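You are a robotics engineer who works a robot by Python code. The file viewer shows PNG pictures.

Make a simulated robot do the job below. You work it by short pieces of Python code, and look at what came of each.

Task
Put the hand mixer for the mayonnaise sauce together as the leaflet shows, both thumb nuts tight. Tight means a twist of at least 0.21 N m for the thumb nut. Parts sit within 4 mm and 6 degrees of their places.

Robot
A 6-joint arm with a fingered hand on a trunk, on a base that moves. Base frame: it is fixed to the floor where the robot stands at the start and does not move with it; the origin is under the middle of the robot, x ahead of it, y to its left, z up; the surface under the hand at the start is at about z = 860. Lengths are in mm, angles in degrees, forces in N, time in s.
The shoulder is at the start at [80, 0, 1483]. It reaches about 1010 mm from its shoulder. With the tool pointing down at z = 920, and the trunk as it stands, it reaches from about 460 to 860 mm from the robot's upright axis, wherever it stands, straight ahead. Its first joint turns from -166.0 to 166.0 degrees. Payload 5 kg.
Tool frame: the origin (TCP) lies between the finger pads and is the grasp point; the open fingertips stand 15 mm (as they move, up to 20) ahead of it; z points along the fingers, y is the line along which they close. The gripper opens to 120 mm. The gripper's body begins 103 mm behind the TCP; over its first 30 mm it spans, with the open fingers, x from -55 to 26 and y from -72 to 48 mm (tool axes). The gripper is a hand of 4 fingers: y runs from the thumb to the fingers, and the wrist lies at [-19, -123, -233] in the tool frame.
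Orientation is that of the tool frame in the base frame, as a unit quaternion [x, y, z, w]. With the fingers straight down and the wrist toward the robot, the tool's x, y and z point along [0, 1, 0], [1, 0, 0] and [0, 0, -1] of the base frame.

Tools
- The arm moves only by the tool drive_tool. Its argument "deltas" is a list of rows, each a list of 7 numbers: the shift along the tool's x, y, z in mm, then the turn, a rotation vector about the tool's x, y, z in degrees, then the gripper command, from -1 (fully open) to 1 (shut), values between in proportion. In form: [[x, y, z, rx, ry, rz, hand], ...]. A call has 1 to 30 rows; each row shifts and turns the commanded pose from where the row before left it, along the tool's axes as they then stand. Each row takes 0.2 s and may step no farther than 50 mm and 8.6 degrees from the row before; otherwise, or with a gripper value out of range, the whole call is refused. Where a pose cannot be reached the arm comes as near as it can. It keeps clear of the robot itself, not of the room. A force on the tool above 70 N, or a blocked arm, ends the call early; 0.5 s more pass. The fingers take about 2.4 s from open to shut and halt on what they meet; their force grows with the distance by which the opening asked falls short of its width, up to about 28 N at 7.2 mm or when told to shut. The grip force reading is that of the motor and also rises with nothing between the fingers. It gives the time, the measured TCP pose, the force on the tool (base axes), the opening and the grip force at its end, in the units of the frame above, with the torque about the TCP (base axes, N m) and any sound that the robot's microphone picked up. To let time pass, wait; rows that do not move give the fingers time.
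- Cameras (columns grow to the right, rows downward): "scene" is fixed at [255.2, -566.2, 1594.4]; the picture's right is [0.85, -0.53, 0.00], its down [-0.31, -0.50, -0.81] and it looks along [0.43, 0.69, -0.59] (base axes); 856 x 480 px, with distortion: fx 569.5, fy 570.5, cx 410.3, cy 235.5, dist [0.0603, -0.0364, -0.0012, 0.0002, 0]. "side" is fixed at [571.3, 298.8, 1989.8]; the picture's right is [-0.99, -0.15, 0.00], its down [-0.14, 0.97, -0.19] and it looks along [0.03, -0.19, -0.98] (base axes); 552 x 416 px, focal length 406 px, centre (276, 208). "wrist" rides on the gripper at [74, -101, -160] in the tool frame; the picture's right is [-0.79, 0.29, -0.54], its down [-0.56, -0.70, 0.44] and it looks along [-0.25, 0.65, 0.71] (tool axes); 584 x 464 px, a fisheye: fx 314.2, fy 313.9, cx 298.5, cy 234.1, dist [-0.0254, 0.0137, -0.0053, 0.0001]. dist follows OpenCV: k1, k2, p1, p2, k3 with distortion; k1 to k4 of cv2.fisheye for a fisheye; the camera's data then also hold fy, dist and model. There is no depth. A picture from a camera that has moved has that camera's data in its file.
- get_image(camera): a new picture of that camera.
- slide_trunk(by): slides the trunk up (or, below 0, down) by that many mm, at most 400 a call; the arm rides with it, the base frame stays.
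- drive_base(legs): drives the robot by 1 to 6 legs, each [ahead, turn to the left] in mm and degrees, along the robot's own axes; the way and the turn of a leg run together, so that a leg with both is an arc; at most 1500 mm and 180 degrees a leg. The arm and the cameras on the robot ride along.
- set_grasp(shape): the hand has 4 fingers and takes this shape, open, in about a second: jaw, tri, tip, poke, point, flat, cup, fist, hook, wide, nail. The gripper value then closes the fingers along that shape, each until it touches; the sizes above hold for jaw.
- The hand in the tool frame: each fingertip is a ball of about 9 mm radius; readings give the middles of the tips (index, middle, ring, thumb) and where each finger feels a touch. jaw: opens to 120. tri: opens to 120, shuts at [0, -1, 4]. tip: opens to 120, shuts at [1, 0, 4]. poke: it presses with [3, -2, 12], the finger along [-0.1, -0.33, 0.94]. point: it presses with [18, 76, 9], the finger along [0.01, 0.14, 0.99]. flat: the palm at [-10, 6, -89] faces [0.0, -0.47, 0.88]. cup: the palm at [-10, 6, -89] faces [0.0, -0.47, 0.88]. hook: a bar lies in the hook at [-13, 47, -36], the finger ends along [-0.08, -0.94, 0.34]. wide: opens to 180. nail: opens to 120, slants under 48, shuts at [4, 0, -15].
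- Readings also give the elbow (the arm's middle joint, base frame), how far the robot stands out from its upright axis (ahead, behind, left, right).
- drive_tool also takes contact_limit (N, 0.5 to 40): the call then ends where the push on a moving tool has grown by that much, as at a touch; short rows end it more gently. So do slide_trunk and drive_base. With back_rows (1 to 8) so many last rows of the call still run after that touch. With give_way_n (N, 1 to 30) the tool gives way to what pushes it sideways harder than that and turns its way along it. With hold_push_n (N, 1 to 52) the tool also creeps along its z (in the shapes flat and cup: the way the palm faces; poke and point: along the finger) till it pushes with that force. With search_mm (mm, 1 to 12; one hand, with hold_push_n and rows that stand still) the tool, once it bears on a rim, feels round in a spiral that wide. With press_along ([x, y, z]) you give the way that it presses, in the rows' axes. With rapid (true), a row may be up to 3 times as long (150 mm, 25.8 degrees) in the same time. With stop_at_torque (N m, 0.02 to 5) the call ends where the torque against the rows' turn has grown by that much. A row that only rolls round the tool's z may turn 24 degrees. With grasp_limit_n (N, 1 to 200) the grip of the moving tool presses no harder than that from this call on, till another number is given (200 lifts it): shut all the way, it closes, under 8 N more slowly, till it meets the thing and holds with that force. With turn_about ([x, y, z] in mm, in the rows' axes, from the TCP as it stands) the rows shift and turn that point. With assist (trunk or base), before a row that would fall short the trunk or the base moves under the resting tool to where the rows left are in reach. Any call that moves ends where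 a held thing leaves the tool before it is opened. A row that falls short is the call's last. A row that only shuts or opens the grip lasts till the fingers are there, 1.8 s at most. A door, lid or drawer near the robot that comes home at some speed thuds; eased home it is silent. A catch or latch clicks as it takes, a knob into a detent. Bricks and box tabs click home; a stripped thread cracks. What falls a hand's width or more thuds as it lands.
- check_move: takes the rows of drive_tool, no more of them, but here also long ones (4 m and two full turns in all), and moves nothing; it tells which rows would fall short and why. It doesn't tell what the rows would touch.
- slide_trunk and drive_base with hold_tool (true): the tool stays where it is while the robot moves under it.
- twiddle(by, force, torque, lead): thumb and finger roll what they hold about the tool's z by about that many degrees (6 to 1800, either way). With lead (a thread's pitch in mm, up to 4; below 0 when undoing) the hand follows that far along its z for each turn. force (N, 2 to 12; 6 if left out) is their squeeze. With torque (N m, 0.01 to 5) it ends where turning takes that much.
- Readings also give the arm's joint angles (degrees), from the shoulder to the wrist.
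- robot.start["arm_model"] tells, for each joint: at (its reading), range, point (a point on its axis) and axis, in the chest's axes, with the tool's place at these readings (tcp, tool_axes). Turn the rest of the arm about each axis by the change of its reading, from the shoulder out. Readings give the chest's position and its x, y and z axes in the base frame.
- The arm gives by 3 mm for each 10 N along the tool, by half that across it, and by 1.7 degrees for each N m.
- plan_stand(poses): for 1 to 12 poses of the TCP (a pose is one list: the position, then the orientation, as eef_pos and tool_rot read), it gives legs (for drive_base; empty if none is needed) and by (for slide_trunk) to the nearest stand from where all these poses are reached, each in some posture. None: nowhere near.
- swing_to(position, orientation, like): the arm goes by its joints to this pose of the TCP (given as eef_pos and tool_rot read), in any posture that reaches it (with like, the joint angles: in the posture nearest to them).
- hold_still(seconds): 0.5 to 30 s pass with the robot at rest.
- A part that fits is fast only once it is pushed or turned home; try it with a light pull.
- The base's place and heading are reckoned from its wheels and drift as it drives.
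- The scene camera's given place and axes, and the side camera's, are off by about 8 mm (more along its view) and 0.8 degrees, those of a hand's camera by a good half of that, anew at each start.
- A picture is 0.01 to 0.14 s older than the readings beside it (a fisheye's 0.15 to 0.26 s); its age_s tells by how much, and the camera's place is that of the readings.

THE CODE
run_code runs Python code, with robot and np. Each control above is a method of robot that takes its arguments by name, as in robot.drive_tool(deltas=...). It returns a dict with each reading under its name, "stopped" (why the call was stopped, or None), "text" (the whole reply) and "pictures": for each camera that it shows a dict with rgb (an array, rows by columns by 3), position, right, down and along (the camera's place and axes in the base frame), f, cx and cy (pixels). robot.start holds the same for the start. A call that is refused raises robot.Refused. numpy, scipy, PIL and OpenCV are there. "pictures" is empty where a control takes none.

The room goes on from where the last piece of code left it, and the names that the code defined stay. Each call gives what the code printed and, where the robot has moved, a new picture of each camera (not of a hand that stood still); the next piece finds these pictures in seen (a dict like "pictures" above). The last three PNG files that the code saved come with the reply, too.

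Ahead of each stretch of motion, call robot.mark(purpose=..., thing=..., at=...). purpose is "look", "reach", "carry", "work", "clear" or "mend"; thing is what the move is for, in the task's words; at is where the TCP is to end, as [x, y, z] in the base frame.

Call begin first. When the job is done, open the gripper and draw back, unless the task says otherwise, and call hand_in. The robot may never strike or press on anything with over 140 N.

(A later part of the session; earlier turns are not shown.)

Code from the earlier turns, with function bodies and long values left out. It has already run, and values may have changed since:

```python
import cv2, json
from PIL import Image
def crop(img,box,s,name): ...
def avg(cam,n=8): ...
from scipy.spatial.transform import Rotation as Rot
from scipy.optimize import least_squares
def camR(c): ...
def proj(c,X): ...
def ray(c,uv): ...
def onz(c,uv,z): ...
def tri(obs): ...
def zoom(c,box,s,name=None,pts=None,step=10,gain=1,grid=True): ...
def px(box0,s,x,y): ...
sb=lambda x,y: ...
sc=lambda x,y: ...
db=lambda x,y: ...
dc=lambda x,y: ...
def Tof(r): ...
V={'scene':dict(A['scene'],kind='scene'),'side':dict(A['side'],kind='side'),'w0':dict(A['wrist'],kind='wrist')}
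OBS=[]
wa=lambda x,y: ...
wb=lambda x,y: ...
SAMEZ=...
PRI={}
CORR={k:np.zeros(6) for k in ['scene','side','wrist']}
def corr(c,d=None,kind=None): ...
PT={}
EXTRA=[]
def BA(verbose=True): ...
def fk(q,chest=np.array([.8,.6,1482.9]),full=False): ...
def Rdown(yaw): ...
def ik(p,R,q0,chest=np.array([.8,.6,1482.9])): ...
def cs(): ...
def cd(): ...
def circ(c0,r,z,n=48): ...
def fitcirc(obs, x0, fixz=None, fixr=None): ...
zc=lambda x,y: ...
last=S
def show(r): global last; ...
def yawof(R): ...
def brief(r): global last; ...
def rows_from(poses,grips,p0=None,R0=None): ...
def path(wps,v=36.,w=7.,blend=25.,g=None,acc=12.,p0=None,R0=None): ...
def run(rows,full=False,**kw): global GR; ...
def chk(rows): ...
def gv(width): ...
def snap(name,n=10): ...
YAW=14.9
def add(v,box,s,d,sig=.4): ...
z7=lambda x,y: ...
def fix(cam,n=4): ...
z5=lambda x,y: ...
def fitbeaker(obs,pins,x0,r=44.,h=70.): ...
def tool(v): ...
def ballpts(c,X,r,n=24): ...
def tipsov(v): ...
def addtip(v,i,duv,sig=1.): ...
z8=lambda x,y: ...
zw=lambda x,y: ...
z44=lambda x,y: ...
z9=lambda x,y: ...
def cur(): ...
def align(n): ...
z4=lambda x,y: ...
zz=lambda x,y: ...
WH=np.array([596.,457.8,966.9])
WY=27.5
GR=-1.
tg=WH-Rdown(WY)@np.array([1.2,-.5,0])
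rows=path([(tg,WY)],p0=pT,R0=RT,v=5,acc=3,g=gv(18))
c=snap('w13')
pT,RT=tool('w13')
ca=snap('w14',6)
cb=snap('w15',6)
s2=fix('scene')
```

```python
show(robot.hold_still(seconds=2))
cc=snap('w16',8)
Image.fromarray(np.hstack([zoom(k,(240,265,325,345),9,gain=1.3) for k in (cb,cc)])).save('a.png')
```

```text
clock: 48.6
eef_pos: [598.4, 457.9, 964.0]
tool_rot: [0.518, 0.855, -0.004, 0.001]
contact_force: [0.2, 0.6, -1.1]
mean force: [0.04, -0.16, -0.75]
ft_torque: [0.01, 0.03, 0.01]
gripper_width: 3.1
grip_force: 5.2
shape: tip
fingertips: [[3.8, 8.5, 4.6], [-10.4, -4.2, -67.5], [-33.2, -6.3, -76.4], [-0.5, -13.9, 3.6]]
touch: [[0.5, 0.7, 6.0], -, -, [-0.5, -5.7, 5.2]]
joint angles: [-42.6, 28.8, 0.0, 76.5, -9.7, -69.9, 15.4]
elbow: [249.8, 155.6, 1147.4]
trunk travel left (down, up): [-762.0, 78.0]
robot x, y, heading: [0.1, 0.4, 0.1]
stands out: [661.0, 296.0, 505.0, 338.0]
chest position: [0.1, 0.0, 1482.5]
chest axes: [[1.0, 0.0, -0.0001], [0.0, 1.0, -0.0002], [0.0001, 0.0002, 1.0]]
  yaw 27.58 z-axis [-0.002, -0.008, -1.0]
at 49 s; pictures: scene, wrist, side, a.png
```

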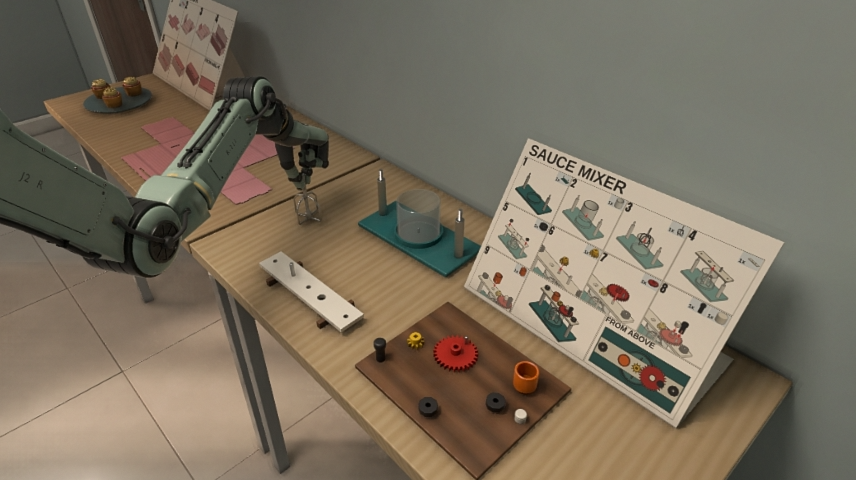

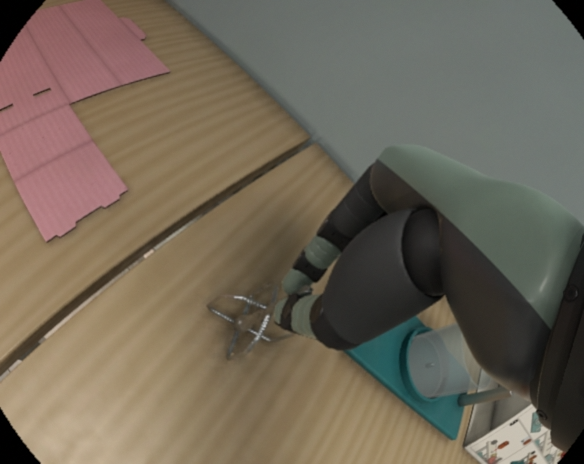

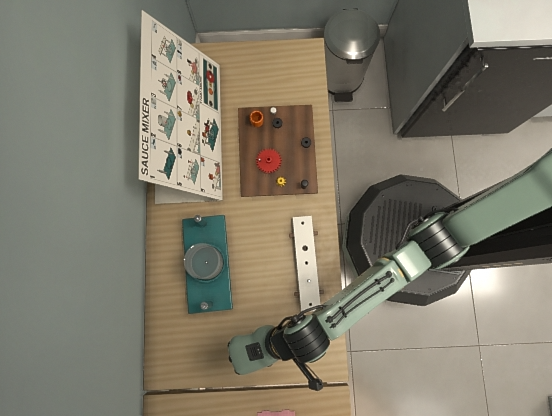

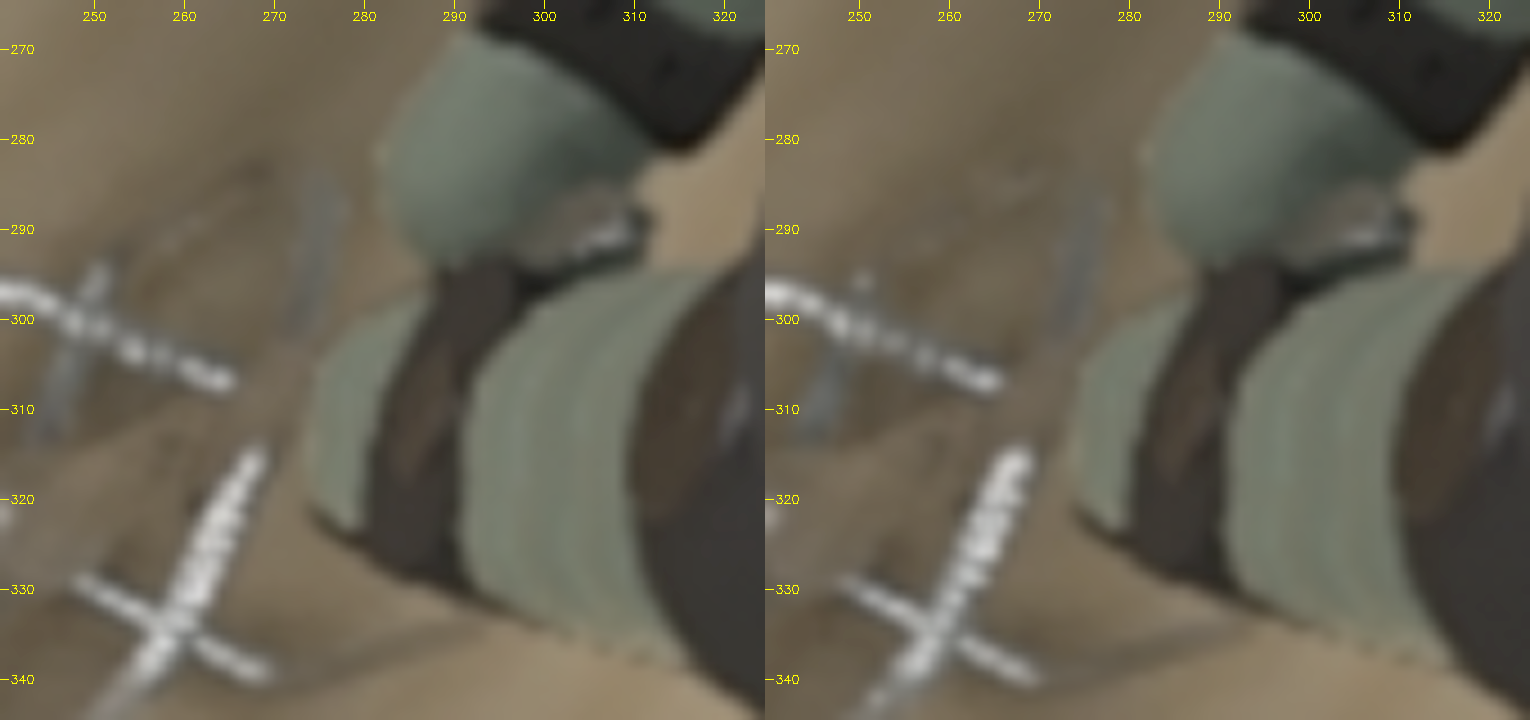

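```python
robot.mark(purpose='carry',thing='whisk',at=[769,264,972])
pT,RT=cur()
rows=path([([600,450,990],WY),([655,330,1072],20.),([769.,263.5,1078],YAW),([769.,263.5,1060],YAW)],p0=pT,R0=RT,v=22,acc=4,blend=28); run(rows,full=True)
c=snap('w17',16); zoom(c,(185,260,325,400),8,'a.png',gain=1.2,pts=np.vstack([proj(c,[PT['pin2']])])); print(tool('w17')[0])
s2=fix('scene'); zoom(s2,(385,125,455,245),9,'b.png',gain=1.3)
```

```text
clock: 53.0
eef_pos: [770.3, 262.6, 1060.4]
tool_rot: [0.61, 0.792, 0.003, 0.001]
contact_force: [-0.2, 0.4, -1.4]
ft_torque: [-0.02, -0.01, -0.01]
gripper_width: 3.1
grip_force: 4.7
shape: tip
fingertips: [[3.8, 8.5, 4.6], [-10.4, -4.2, -67.5], [-33.2, -6.3, -76.4], [-0.4, -13.2, 3.3]]
touch: [[2.2, 0.4, 5.7], -, -, [1.2, -5.1, 4.2]]
joint angles: [-20.1, 38.8, 0.0, 75.2, -3.2, -76.8, 5.0]
elbow: [346.9, 97.4, 1189.2]
joints allow a turn about the tool's z of: [80.0, -70.0]
trunk travel left (down, up): [-762.0, 78.0]
robot x, y, heading: [0.1, 0.4, 0.1]
stands out: [825.0, 296.0, 338.0, 338.0]
chest position: [0.3, -0.2, 1482.5]
chest axes: [[1.0, 0.0, -0.0003], [0.0, 1.0, -0.0001], [0.0003, 0.0001, 1.0]]
  yaw 14.79 z-axis [0.005, 0.004, -1.0]
[ 767.9  261.6 1058.9]
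at 53 s; pictures: scene, wrist, side, a.png, b.png
```

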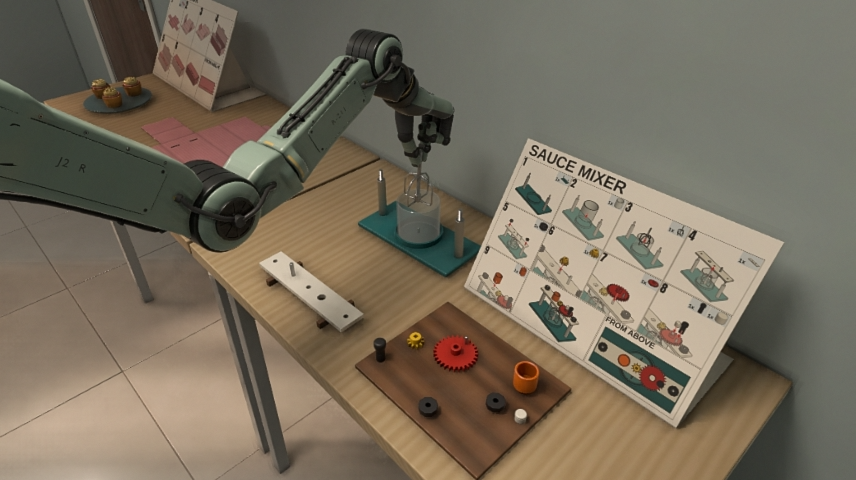

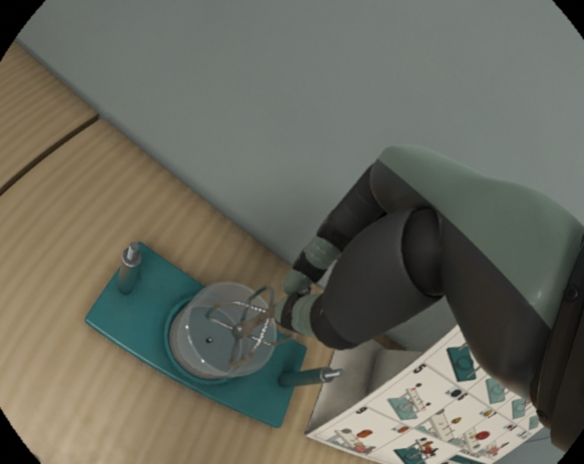

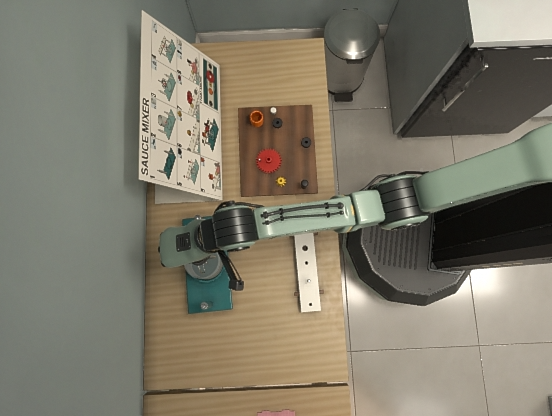

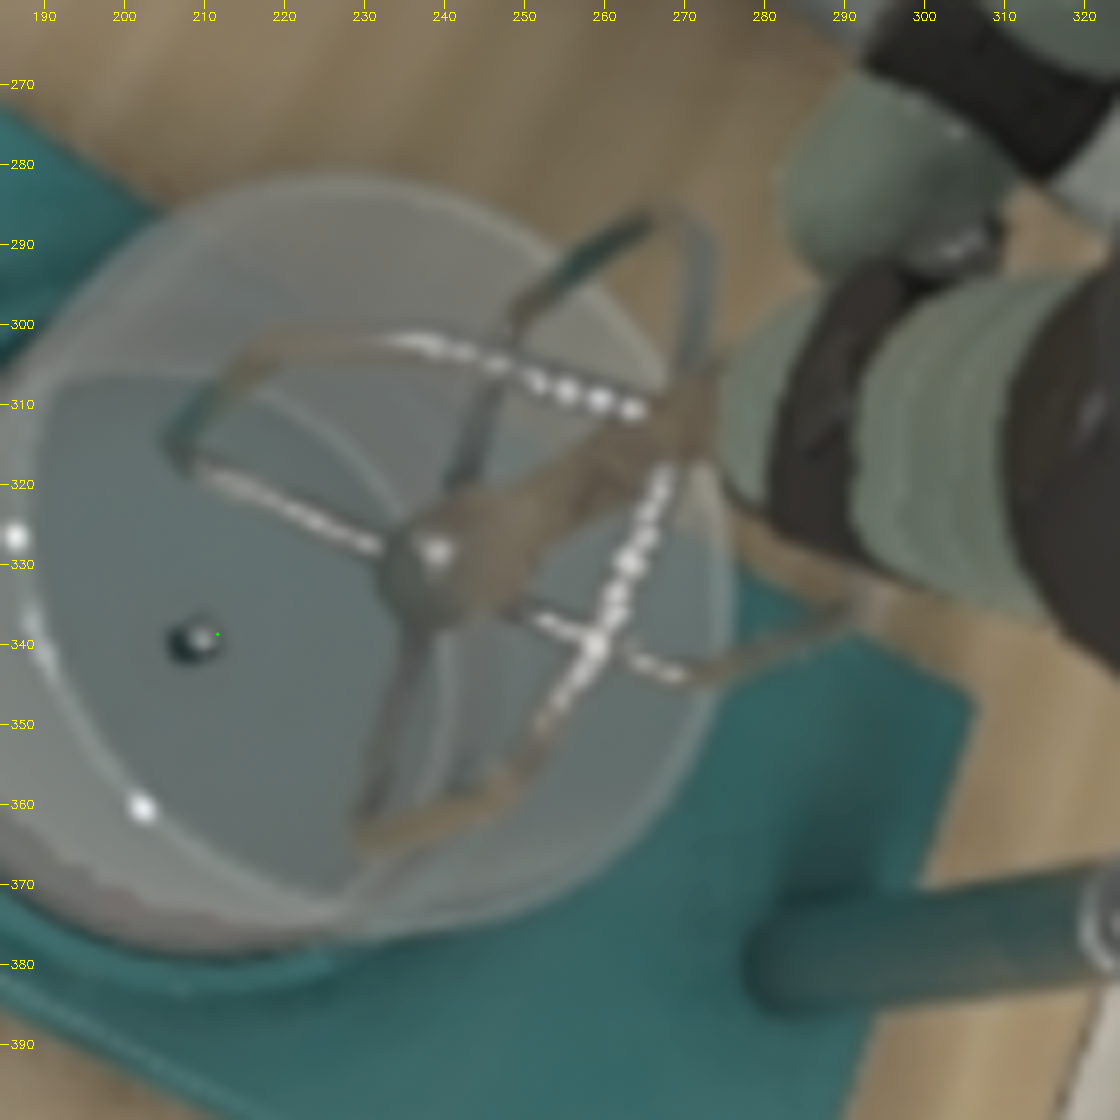

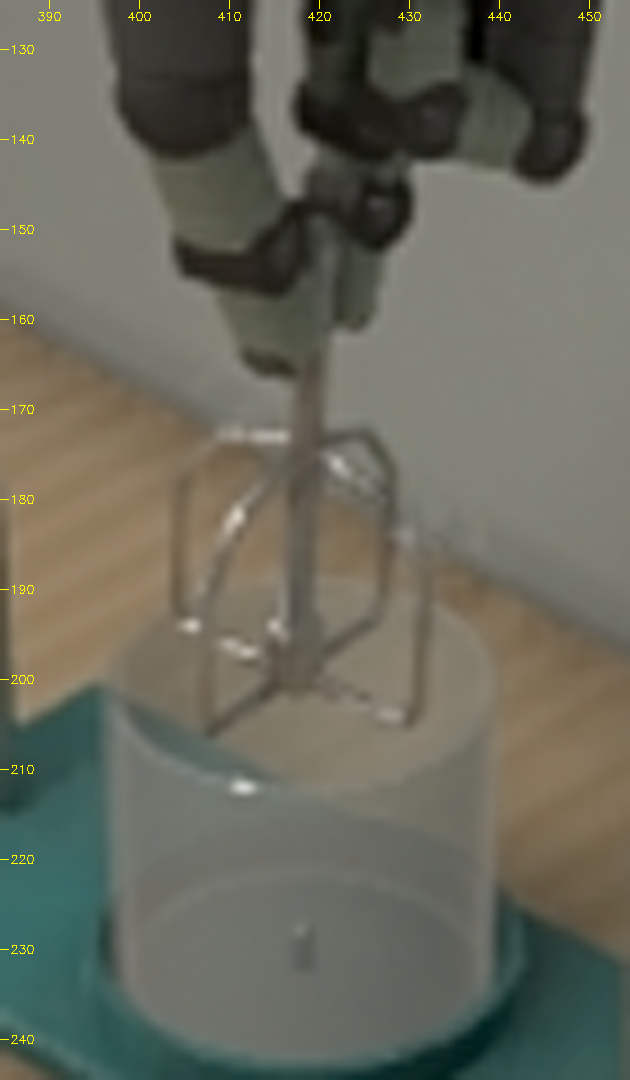

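```python
a=zoom(c,(110,230,155,275),14,gain=1.3,step=5,pts=proj(c,[PT['postL'],PT['shL']])); b=zoom(c,(305,352,350,397),14,gain=1.3,step=5,pts=proj(c,[PT['postR'],PT['shR']]))
Image.fromarray(np.hstack([a,b])).save('a.png')
zoom(s2,(395,165,445,240),16,'b.png',gain=1.3,step=5)
```

```text
at 53 s; pictures: a.png, b.png
```

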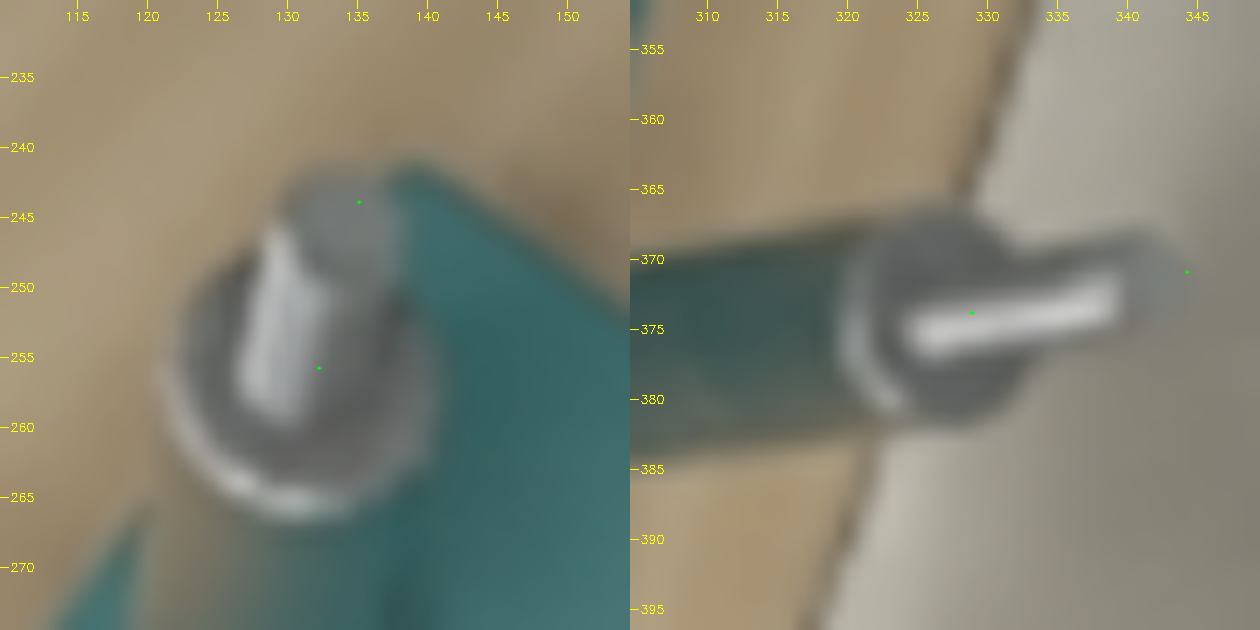

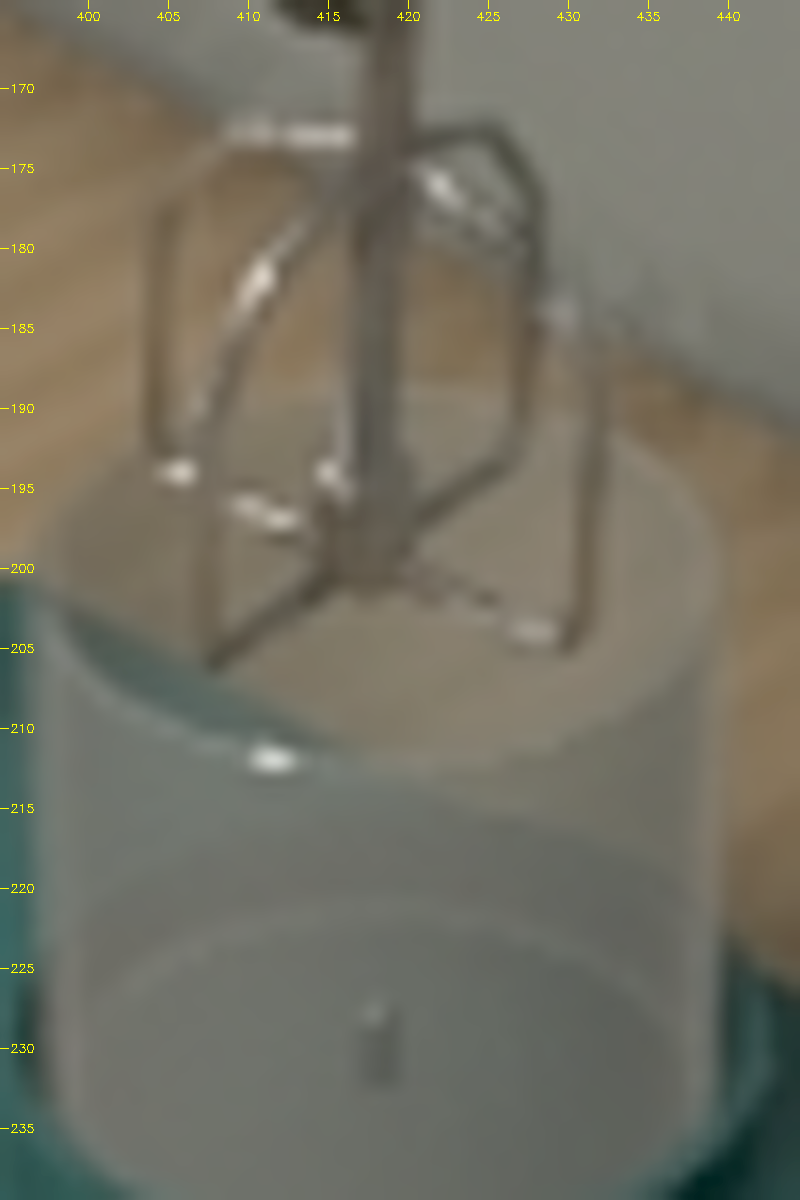

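```python
DV={}
def BA(verbose=True,svp=.9,svr=.15):
    names=sorted({o[1] for o in OBS})
    for n in names:
        if n not in PT:
            ob=[(corr(V[o[0]]),o[2]) for o in OBS if o[1]==n]
            PT[n]=tri(ob)[0] if len(ob)>1 else onz(ob[0][0],ob[0][1],900.)
    ks=['scene','side','wrist']; wv=[v for v in V if V[v]['kind']=='wrist' and any(o[0]==v for o in OBS)]
    x0=np.r_[np.concatenate([CORR[k] for k in ks]),np.concatenate([DV.get(v,np.zeros(6)) for v in wv]),np.concatenate([PT[n] for n in names])]
    n0=18+6*len(wv); idx={n:i for i,n in enumerate(names)}
    G={}
    for v in V:
        for tip in (False,True):
            ob=[o for o in OBS if o[0]==v and o[1].startswith('tip')==tip]
            if ob: G[v,tip]=(ob,[idx[o[1]] for o in ob],np.array([o[2] for o in ob]),np.array([o[3] for o in ob])[:,None])
    sig={'scene':np.array([6,6,10,.6,.6,.6]),'side':np.array([6,6,10,.6,.6,.6]),'wrist':np.array([3,3,5,.35,.35,.35])}
    mu=np.concatenate([np.r_[.5*camR(V[v])@(V[v]['tool'][0]-tool(v)[0]),0,0,0] if 'tool' in V[v] else np.zeros(6) for v in wv]).reshape(-1,6)
    def res(x,det=False):
        X=x[n0:].reshape(-1,3); r=[]; D={}
        for (v,tip),(ob,ii,uv,sg) in G.items():
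            d=x[6*ks.index(V[v]['kind']):][:6].copy()
            if v in wv and not tip: d=d+x[18+6*wv.index(v):][:6]
            e=proj(corr(V[v],d),X[ii])-uv; D[v,tip]=(ob,e); r.append((e/sg).ravel())
        if det: return D
        for i,k in enumerate(ks): r.append(x[6*i:6*i+6]/sig[k])
        r.append(((x[18:n0].reshape(-1,6)-mu)/np.array([svp]*3+[svr]*3)).ravel())
        for g,s in SAMEZ:
            z=X[[idx[n] for n in g if n in idx],2]; r.append((z-z.mean())/s)
        for n,(p,s) in PRI.items():
            if n in idx: r.append((X[idx[n]]-p)/s)
        Pd={n:X[i] for n,i in idx.items()}
        for f in EXTRA: r.append(np.atleast_1d(f(Pd)))
        return np.concatenate(r)
    so=least_squares(res,x0,loss='soft_l1',f_scale=2.,max_nfev=15); x=so.x
    sd=np.sqrt(np.diag(np.linalg.pinv(so.jac.T@so.jac)))
    for i,k in enumerate(ks): CORR[k]=x[6*i:6*i+6]
    print('wrist',np.round(CORR['wrist'],2).tolist())
    for i,v in enumerate(wv): DV[v]=x[18+6*i:][:6]
    for i,n in enumerate(names):
        PT[n]=x[n0+3*i:][:3]
        if (verbose is True and not n.startswith('tip')) or (verbose and verbose is not True and n in verbose): print(n,PT[n],sd[n0+3*i:][:3])
    for (v,tip),(ob,e) in res(x,True).items():
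        bad=[(o[1],np.round(q,1).tolist()) for o,q in zip(ob,e) if np.abs(q).max()>2.2*o[3]]
        if bad or verbose is True: print(v,'rms %.2f'%np.sqrt((e**2).mean()),np.round(DV.get(v,[0]),2).tolist(),bad)
def view(v):
    if v in DV: d=DV[v]
    else: d=np.r_[.5*camR(V[v])@(V[v]['tool'][0]-tool(v)[0]),0,0,0]
    return corr(V[v],CORR['wrist']+d)
def toolv(v): return tool(corr(view(v),-CORR['wrist']))
add('w17',(110,230),14,dict(postL=(343,215),shL=(302,376)),.35); add('w17',(305,352),14,dict(postR=(1157-630,283,.5),shR=(940-630,317)),.35)
add('w17',(185,260),8,dict(pin2=(203,636,.5),bFR=(975,700,1.)))
OBS[:]=[o for o in OBS if o[1]!='bFR']; PT.pop('bFR',None)
BA()
def fitpose(obs,x0,prior=None):
    """obs: (cam, model point, uv, sigma); x = xyz, tilt about x, tilt about y, yaw (deg)"""
    def Rm(x): return Rot.from_rotvec(np.radians([x[3],x[4],0])).as_matrix()@Rot.from_euler('z',x[5],degrees=True).as_matrix()
    def f(x):
        R=Rm(x); r=[(proj(c_,x[:3]+R@np.array(m,float))[0]-uv)/s for c_,m,uv,s in obs]
        if prior is not None: r.append((x-np.array(x0))/np.array(prior))
        return np.concatenate(r)
    so=least_squares(f,np.array(x0,float)); sd=np.sqrt(np.diag(np.linalg.pinv(so.jac.T@so.jac)))
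    print('pose',so.x,'sd',sd,'res',so.fun); return so.x[:3],Rm(so.x)
c=view('w17'); zz=lambda x,y:px((185,260),8,x,y); zs=lambda x,y:px((395,165),16,x,y); r_=33.6
ob=[(c,(0,r_,1.5),zz(178,452),.6),(c,(0,-r_,1.5),zz(705,680),.8),(c,(-r_,0,1.5),zz(366,838),.6),(c,(r_,0,1.5),zz(514,318),.8),(c,(0,0,108),zz(985,238),.8),
    (cs(),(0,r_,1.5),zs(155,458),.4),(cs(),(0,-r_,1.5),zs(578,642),.4),(cs(),(-r_,0,1.5),zs(210,662),.4),(cs(),(r_,0,1.5),zs(515,462),.4)]
pw,Rw=fitpose(ob,[768,262,962,0,0,15]); pT,RT=toolv('w17'); print(pT,'foot in tool',(pw-pT)@RT,'top',(pw+Rw[:,2]*108-pT)@RT)
```

```text
wrist [1.33, 3.28, 1.4, -0.14, 0.16, 0.03]
axle [489.1 271.2 907.1] [1.2 0.9 1.6]
bFL [793.4 404.1 868. ] [1.5 1.  1.6]
bNL [680.6 374.3 867.8] [1.3 0.8 1.6]
bNR [745.6 127.2 867.9] [1.5 1.1 1.6]
bpin [450.9 434.1 871.8] [1.2 0.9 1.8]
cap [ 655.9 -200.5  878.1] [1.8 1.7 1.8]
crank [671.4 -42.7 886.3] [1.6 1.4 1.7]
cup [ 698.  -160.2  907.1] [1.8 1.6 1.7]
gear [646.1 -47.9 883.9] [1.6 1.4 1.7]
hB [509.2 185.6 878.7] [1.2 1.  1.5]
hL [474.6 331.4 878.7] [1.2 0.8 1.5]
hM [499.9 224.5 878.7] [1.2 0.9 1.5]
hR [525.2 117.6 878.7] [1.3 1.1 1.5]
knob [536.4  10.9 904.9] [1.5 1.4 1.7]
nutA [ 547.3 -117.3  880.3] [1.7 1.6 1.7]
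nutB [ 638.  -164.   880.3] [1.8 1.6 1.7]
pin2 [768.1 264.2 885.1] [1.4 0.9 1.8]
pinion [602.8   7.8 882.4] [1.5 1.3 1.7]
postL [741.  371.8 982.8] [1.2 0.7 1.4]
postR [796.5 159.2 982.9] [1.4 1.  1.4]
ring [768.9 265.4 880.7] [1.3 0.8 1.8]
shL [741.  371.8 958.8] [1.2 0.7 1.4]
shR [796.6 159.2 958.8] [1.4 1.  1.4]
tFL [708.2  65.1 863. ] [1.5 1.2 1.6]
tFR [ 761.1 -197.8  863.1] [1.9 1.7 1.7]
tNL [494.4  21.2 862.9] [1.5 1.4 1.7]
tNR [ 547.2 -240.5  863.1] [1.9 1.8 1.7]
whisk [605.7 451.4 967.2] [1.2 0.8 1.5]
scene rms 0.18 [0] [('ring', [-0.9, -0.1])]
side rms 0.38 [0] [('postL', [-1.1, 0.1]), ('postR', [-1.0, -0.7])]
w0 rms 0.24 [0.45, -0.27, 0.3, -0.06, 0.06, -0.12] []
w0 rms 0.35 [0.45, -0.27, 0.3, -0.06, 0.06, -0.12] []
w1 rms 0.16 [0.02, -1.68, -0.5, -0.09, -0.07, 0.09] []
w2 rms 0.12 [0.74, 0.39, -0.03, 0.09, 0.05, -0.04] []
w3 rms 0.31 [0.55, -0.34, 1.02, -0.06, -0.0, 0.06] []
w3 rms 0.41 [0.55, -0.34, 1.02, -0.06, -0.0, 0.06] []
w4 rms 0.27 [0.53, -0.12, -0.69, -0.02, -0.05, -0.03] []
w5 rms 0.02 [0.28, -0.14, -0.53, 0.04, 0.02, 0.0] []
w6 rms 0.42 [-1.1, -0.52, -0.13, 0.02, 0.08, -0.07] []
w8 rms 0.13 [-0.2, 0.28, 0.43, -0.01, -0.02, 0.01] []
w17 rms 0.14 [0.78, -1.25, -0.34, 0.02, -0.04, 0.08] []
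pose [765.3 258.7 961.3  -1.3   2.9  21.5] sd [0.3 0.3 0.5 0.3 0.4 0.5] res [-2.8 -0.1 -1.6  0.5 -1.5  2.5 -0.5  0.7  0.8 -0.4  2.   1.1  2.5 -1.1  1.  -1.   2.8 -2.5]
[ 768.8  261.8 1060.2] foot in tool [-2.2 -4.6 98.9] top [-1.1  1.7 -8.9]
at 53 s; pictures: none, as the robot has not moved
```

```python
FT=(pw-pT)@RT; AX=RT.T@Rw[:,2]
R1=align(Rw[:,2])@RT
tg=np.array([768.1,264.2,892.5])-R1@FT; print(tg)
rows=path([(tg+[0,0,62],R1),(tg,R1)],p0=pT,R0=RT,v=12,acc=3,w=2,blend=6); run(rows,full=True)
c=snap('w18',16); c=view('w18'); zoom(c,(185,260,325,400),8,'a.png',gain=1.2,pts=np.vstack([proj(c,[PT['pin2']])])); print(toolv('w18')[0])
s2=fix('scene',8); zoom(s2,(393,175,445,250),16,'b.png',gain=1.3,step=5)
def posts(c,name='c.png',s=12,h=26):
    ims=[]
    for a_,b_ in (('postL','shL'),('postR','shR')):
        m=proj(c,[PT[a_],PT[b_]]); u,v=np.round(m.mean(0)).astype(int); u=np.clip(u,h,584-h); v=np.clip(v,h,464-h); print(a_,'box',(u-h,v-h),'s',s)
        ims.append(zoom(c,(u-h,v-h,u+h,v+h),s,gain=1.3,step=5,pts=m))
    Image.fromarray(np.hstack(ims)).save(name)
posts(c)
```

```text
[766.6 265.1 991.5]
clock: 55.3
eef_pos: [765.7, 267.4, 991.3]
tool_rot: [0.609, 0.793, 0.027, 0.015]
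contact_force: [-0.3, 0.7, -1.2]
ft_torque: [0.01, 0.0, 0.0]
gripper_width: 3.1
grip_force: 5.4
shape: tip
fingertips: [[2.9, 7.0, 5.4], [-10.4, -4.2, -67.5], [-33.2, -6.3, -76.4], [-0.4, -13.2, 3.3]]
touch: [[1.8, 0.8, 4.7], -, -, [1.1, -4.3, 4.2]]
joint angles: [-20.7, 34.0, 0.0, 70.8, -3.7, -64.5, 6.4]
elbow: [321.3, 90.2, 1167.8]
joints allow a turn about the tool's z of: [80.0, -70.0]
trunk travel left (down, up): [-762.0, 78.0]
robot x, y, heading: [0.1, 0.4, 0.1]
stands out: [816.0, 296.0, 338.0, 338.0]
chest position: [0.1, -0.1, 1482.5]
chest axes: [[1.0, 0.0, -0.0001], [0.0, 1.0, -0.0001], [0.0001, 0.0001, 1.0]]
  yaw 14.94 z-axis [0.057, 0.025, -0.998]
[765.9 267.5 991.6]
postL box (np.int64(125), np.int64(188)) s 12
postR box (np.int64(366), np.int64(338)) s 12
at 55 s; pictures: scene, wrist, side, a.png, b.png, c.png
```

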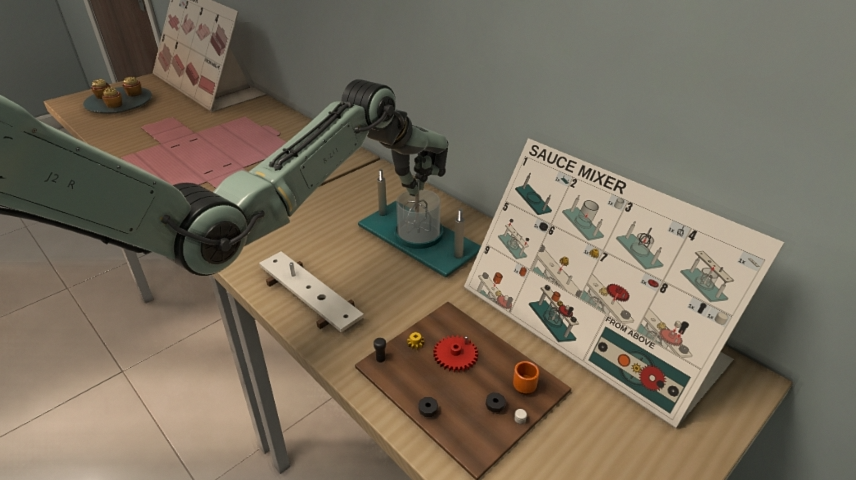

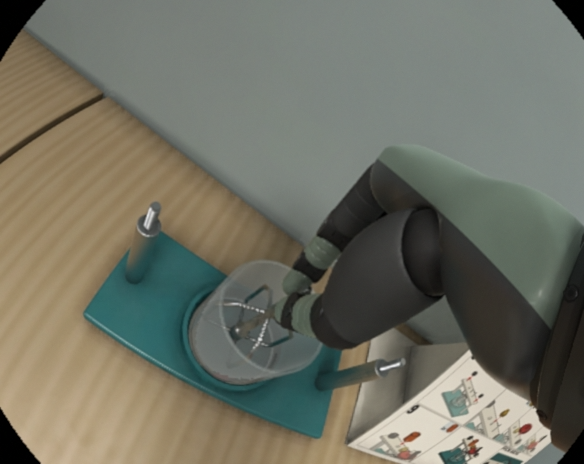

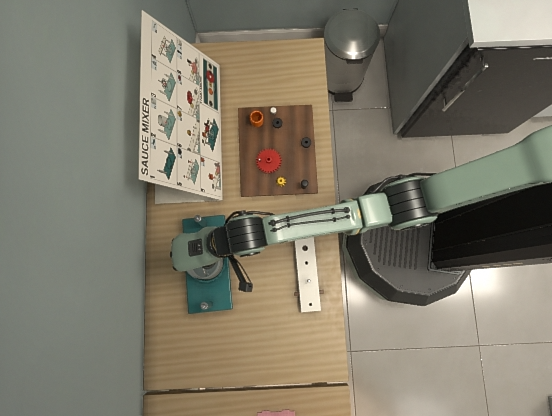

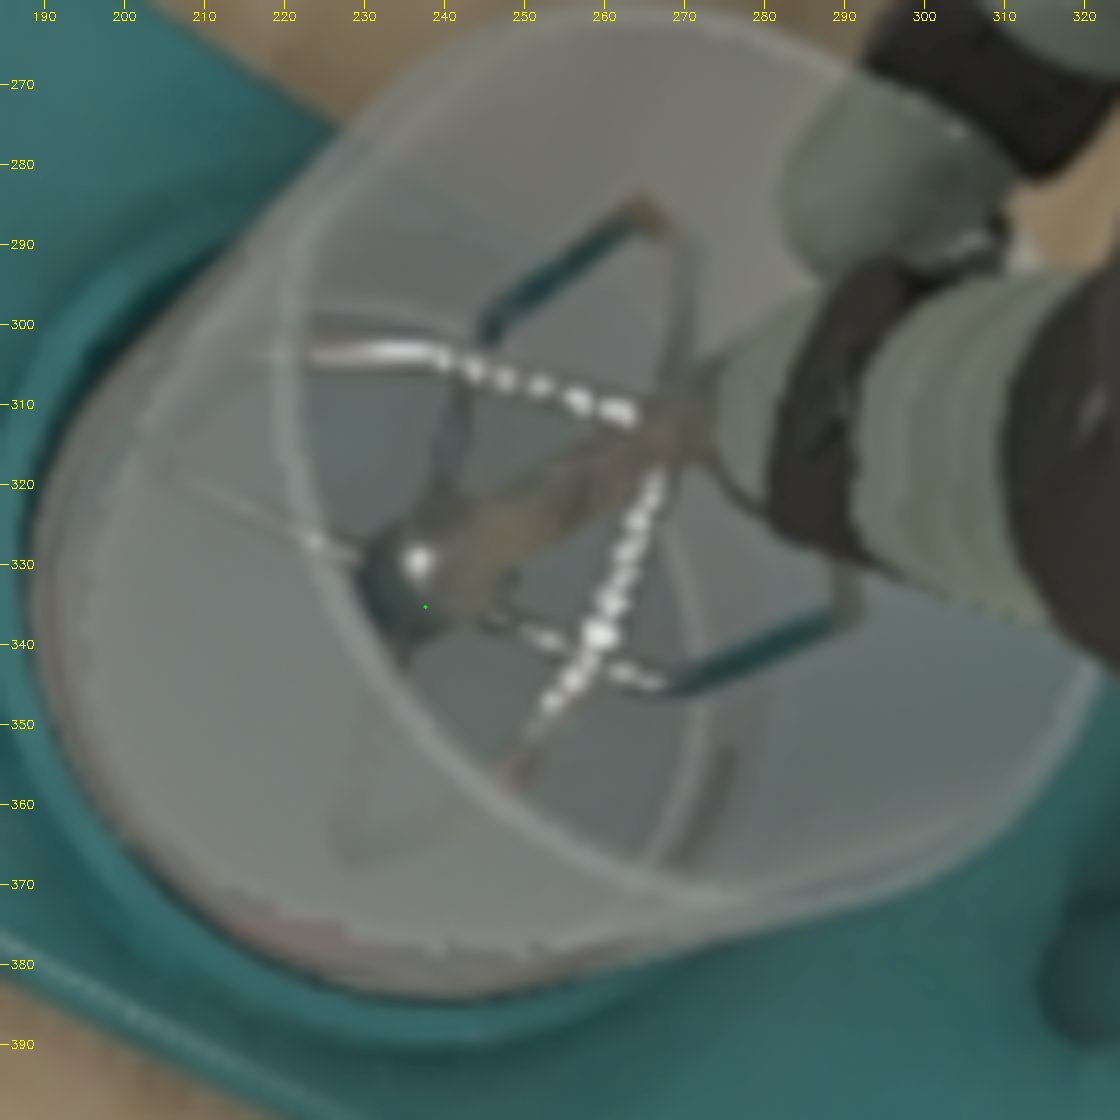

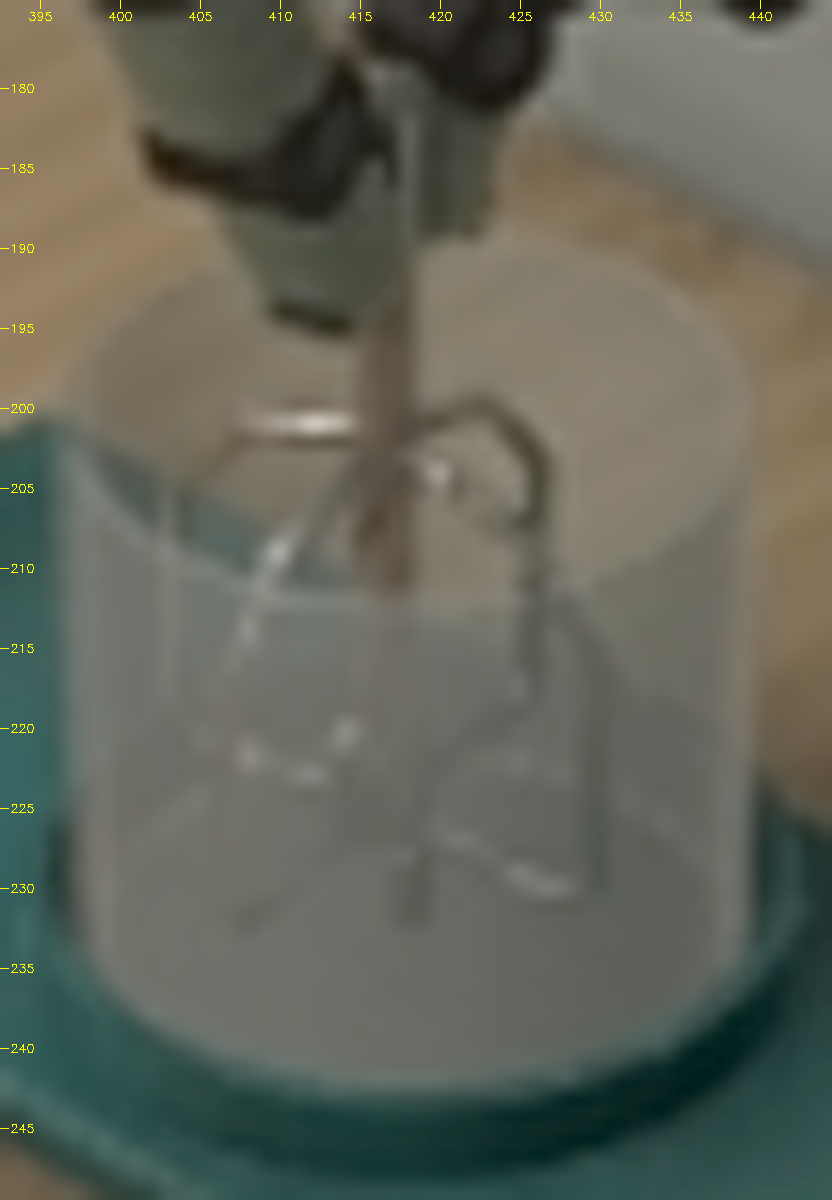

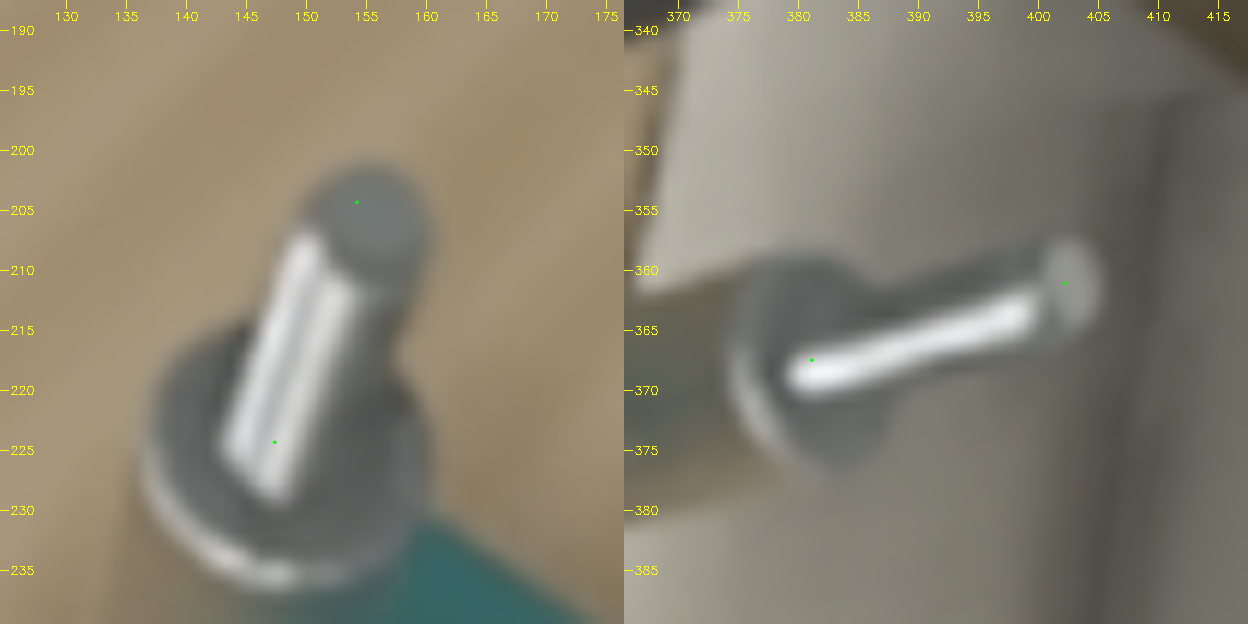

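```python
def pnp(v,svp=.9,svr=.15):
    ob=[o for o in OBS if o[0]==v and not o[1].startswith('tip')]
    mu=np.r_[.5*camR(V[v])@(V[v]['tool'][0]-tool(v)[0]),0,0,0]
    f=lambda d:np.r_[np.concatenate([(proj(corr(V[v],CORR['wrist']+d),PT[o[1]])[0]-o[2])/o[3] for o in ob]),(d-mu)/np.array([svp]*3+[svr]*3)]
    so=least_squares(f,mu); DV[v]=so.x; print(v,np.round(so.x,2).tolist(),so.fun[:-6]); return view(v)
add('w18',(125,188),12,dict(postL=(372,210),shL=(287,452)),.35); add('w18',(366,338),12,dict(postR=(1070-624,283),shR=(820-624,363)),.35)
c=pnp('w18'); zz=lambda x,y:px((185,260),8,x,y); zs=lambda x,y:px((393,175),16,x,y); r_=33.8
ob=[(c,(0,r_,1.5),zz(148,470),1.),(c,(0,-r_,1.5),zz(683,690),.7),(c,(-r_,0,1.5),zz(345,855),.7),(c,(r_,0,1.5),zz(487,325),.6),(c,(0,0,108),zz(985,235),.8),
    (cs(),(0,r_,1.5),zs(168,715),.8),(cs(),(0,-r_,1.5),zs(600,892),.5),(cs(),(-r_,0,1.5),zs(240,925),.5),(cs(),(r_,0,1.5),zs(532,710),.5)]
pw,Rw=fitpose(ob,[768,262,892,0,0,15]); pT,RT=toolv('w18'); print(pT,'foot in tool',(pw-pT)@RT)
pw2,_=fitpose(ob[:5],[768,262,892.5,0,0,15],[99,99,.7,9,9,9])
rim=[zz(*p) for p in [(288,400),(320,560),(400,705),(520,815),(700,897),(900,880),(1040,770),(305,250),(500,45),(700,20),(820,62)]]
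print(fitcirc([(c,rim),(cs(),[zs(*p) for p in [(62,405),(200,560),(420,602),(640,560),(758,420),(640,275),(480,238)]])],[768,264,951,44]))
print(proj(cs(),[PT['pin2'],pw]),zs(412,858))
```

```text
w18 [-0.63, 0.02, -0.51, -0.03, 0.04, -0.03] [-0.4  0.3  0.1 -0.4  0.4  0.4 -0.3 -0.3]
pose [766.8 268.1 889.6   0.6   1.4  22.6] sd [0.4 0.3 0.6 0.3 0.4 0.5] res [ 0.2 -1.  -0.9 -0.8  1.2  0.4  0.3  0.9 -0.2 -0.2  0.9  0.5 -0.6  1.2 -0.9  0.7 -0.1 -2. ]
[765.5 268.3 991.8] foot in tool [ -1.8  -5.  102.1]
pose [765.2 268.6 892.4   0.5   0.9  22.4] sd [0.5 0.3 0.7 0.3 0.4 0.6] res [-0.4 -1.2 -0.5 -0.5  0.4  1.   0.5  0.2 -0.1 -0.  -0.   0.1 -0.1  0.1  0.1  0.8]
(array([767.8, 263.6, 955.6,  43.6]), array([ 0.4,  0.6,  0.6,  0.2,  0.3, -0.1, -0.6,  0.5, -1. , -0.5, -0.5,  0.5, -1.6, -0.9,  0.9,  1.2,  0.9, -0.8]))
[[418.  228.2]
 [416.5 225.7]] [418.2 228.1]
at 55 s; pictures: none, as the robot has not moved
```

```python
def nudge(d,n=2,R=None,**kw):
    R=Tof(last)[1] if R is None else R
    return run([[*(R.T@np.array(d,float)/n),0,0,0,GR]]*n,**kw)
def track(v0,v1,names,h=9):
    """carry landmarks from view v0 to v1 by template matching (small moves)"""
    c0,c1=view(v0),view(v1); g0=cv2.cvtColor(c0['rgb'],cv2.COLOR_RGB2GRAY).astype(np.float32); g1=cv2.cvtColor(c1['rgb'],cv2.COLOR_RGB2GRAY).astype(np.float32)
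    for n in names:
        o=[o for o in OBS if o[0]==v0 and o[1]==n]
        u0=o[0][2] if o else proj(c0,PT[n])[0]; u1=proj(c1,PT[n])[0]
        t=cv2.resize(cv2.getRectSubPix(g0,(2*h+1,2*h+1),tuple(map(float,u0))),None,fx=8,fy=8,interpolation=cv2.INTER_CUBIC)
        w=cv2.resize(cv2.getRectSubPix(g1,(2*h+11,2*h+11),tuple(map(float,u1))),None,fx=8,fy=8,interpolation=cv2.INTER_CUBIC)
        m=cv2.matchTemplate(w,t,cv2.TM_CCOEFF_NORMED); _,mx,_,l=cv2.minMaxLoc(m)
        OBS[:]=[q for q in OBS if not(q[0]==v1 and q[1]==n)]
        if mx>.85: OBS.append((v1,n,u1+np.array(l)/8-5,.4))
        else: print('lost',n,mx)
    return pnp(v1)
pT18=pT.copy()
nudge([1.6,-4.2,-1.],2)
snap('w19',12); c=track('w18','w19',['postL','shL','postR','shR']); print(toolv('w19')[0]-pT18)
a=zoom(view('w18'),(200,280,300,370),8,gain=1.2,pts=proj(view('w18'),[PT['pin2']])); b=zoom(c,(200,280,300,370),8,gain=1.2,pts=proj(c,[PT['pin2']])); Image.fromarray(np.hstack([a,b])).save('a.png')
s2=fix('scene',8); im=zoom(s2,(398,205,438,240),24,grid=False).astype(float); im=np.clip((im-im.mean())*5+128,0,255).astype(np.uint8); Image.fromarray(im).save('b.png')
```

```text
t 56.1 pos [767.9 262.  990. ] yaw 14.8 tilt [3.2 1.4] F [-0.3, 0.6, -2.1] T [-0.01, -0.01, 0.03] w 3.1 gf 5.1 stop None
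w19 [-1.45, 0.95, 0.78, -0.03, 0.14, -0.03] [-0.8  0.4  0.7 -0.3 -0.1  0.3 -0.3 -0.5]
[ 2.  -4.5 -2.3]
at 56 s; pictures: scene, wrist, side, a.png, b.png
```

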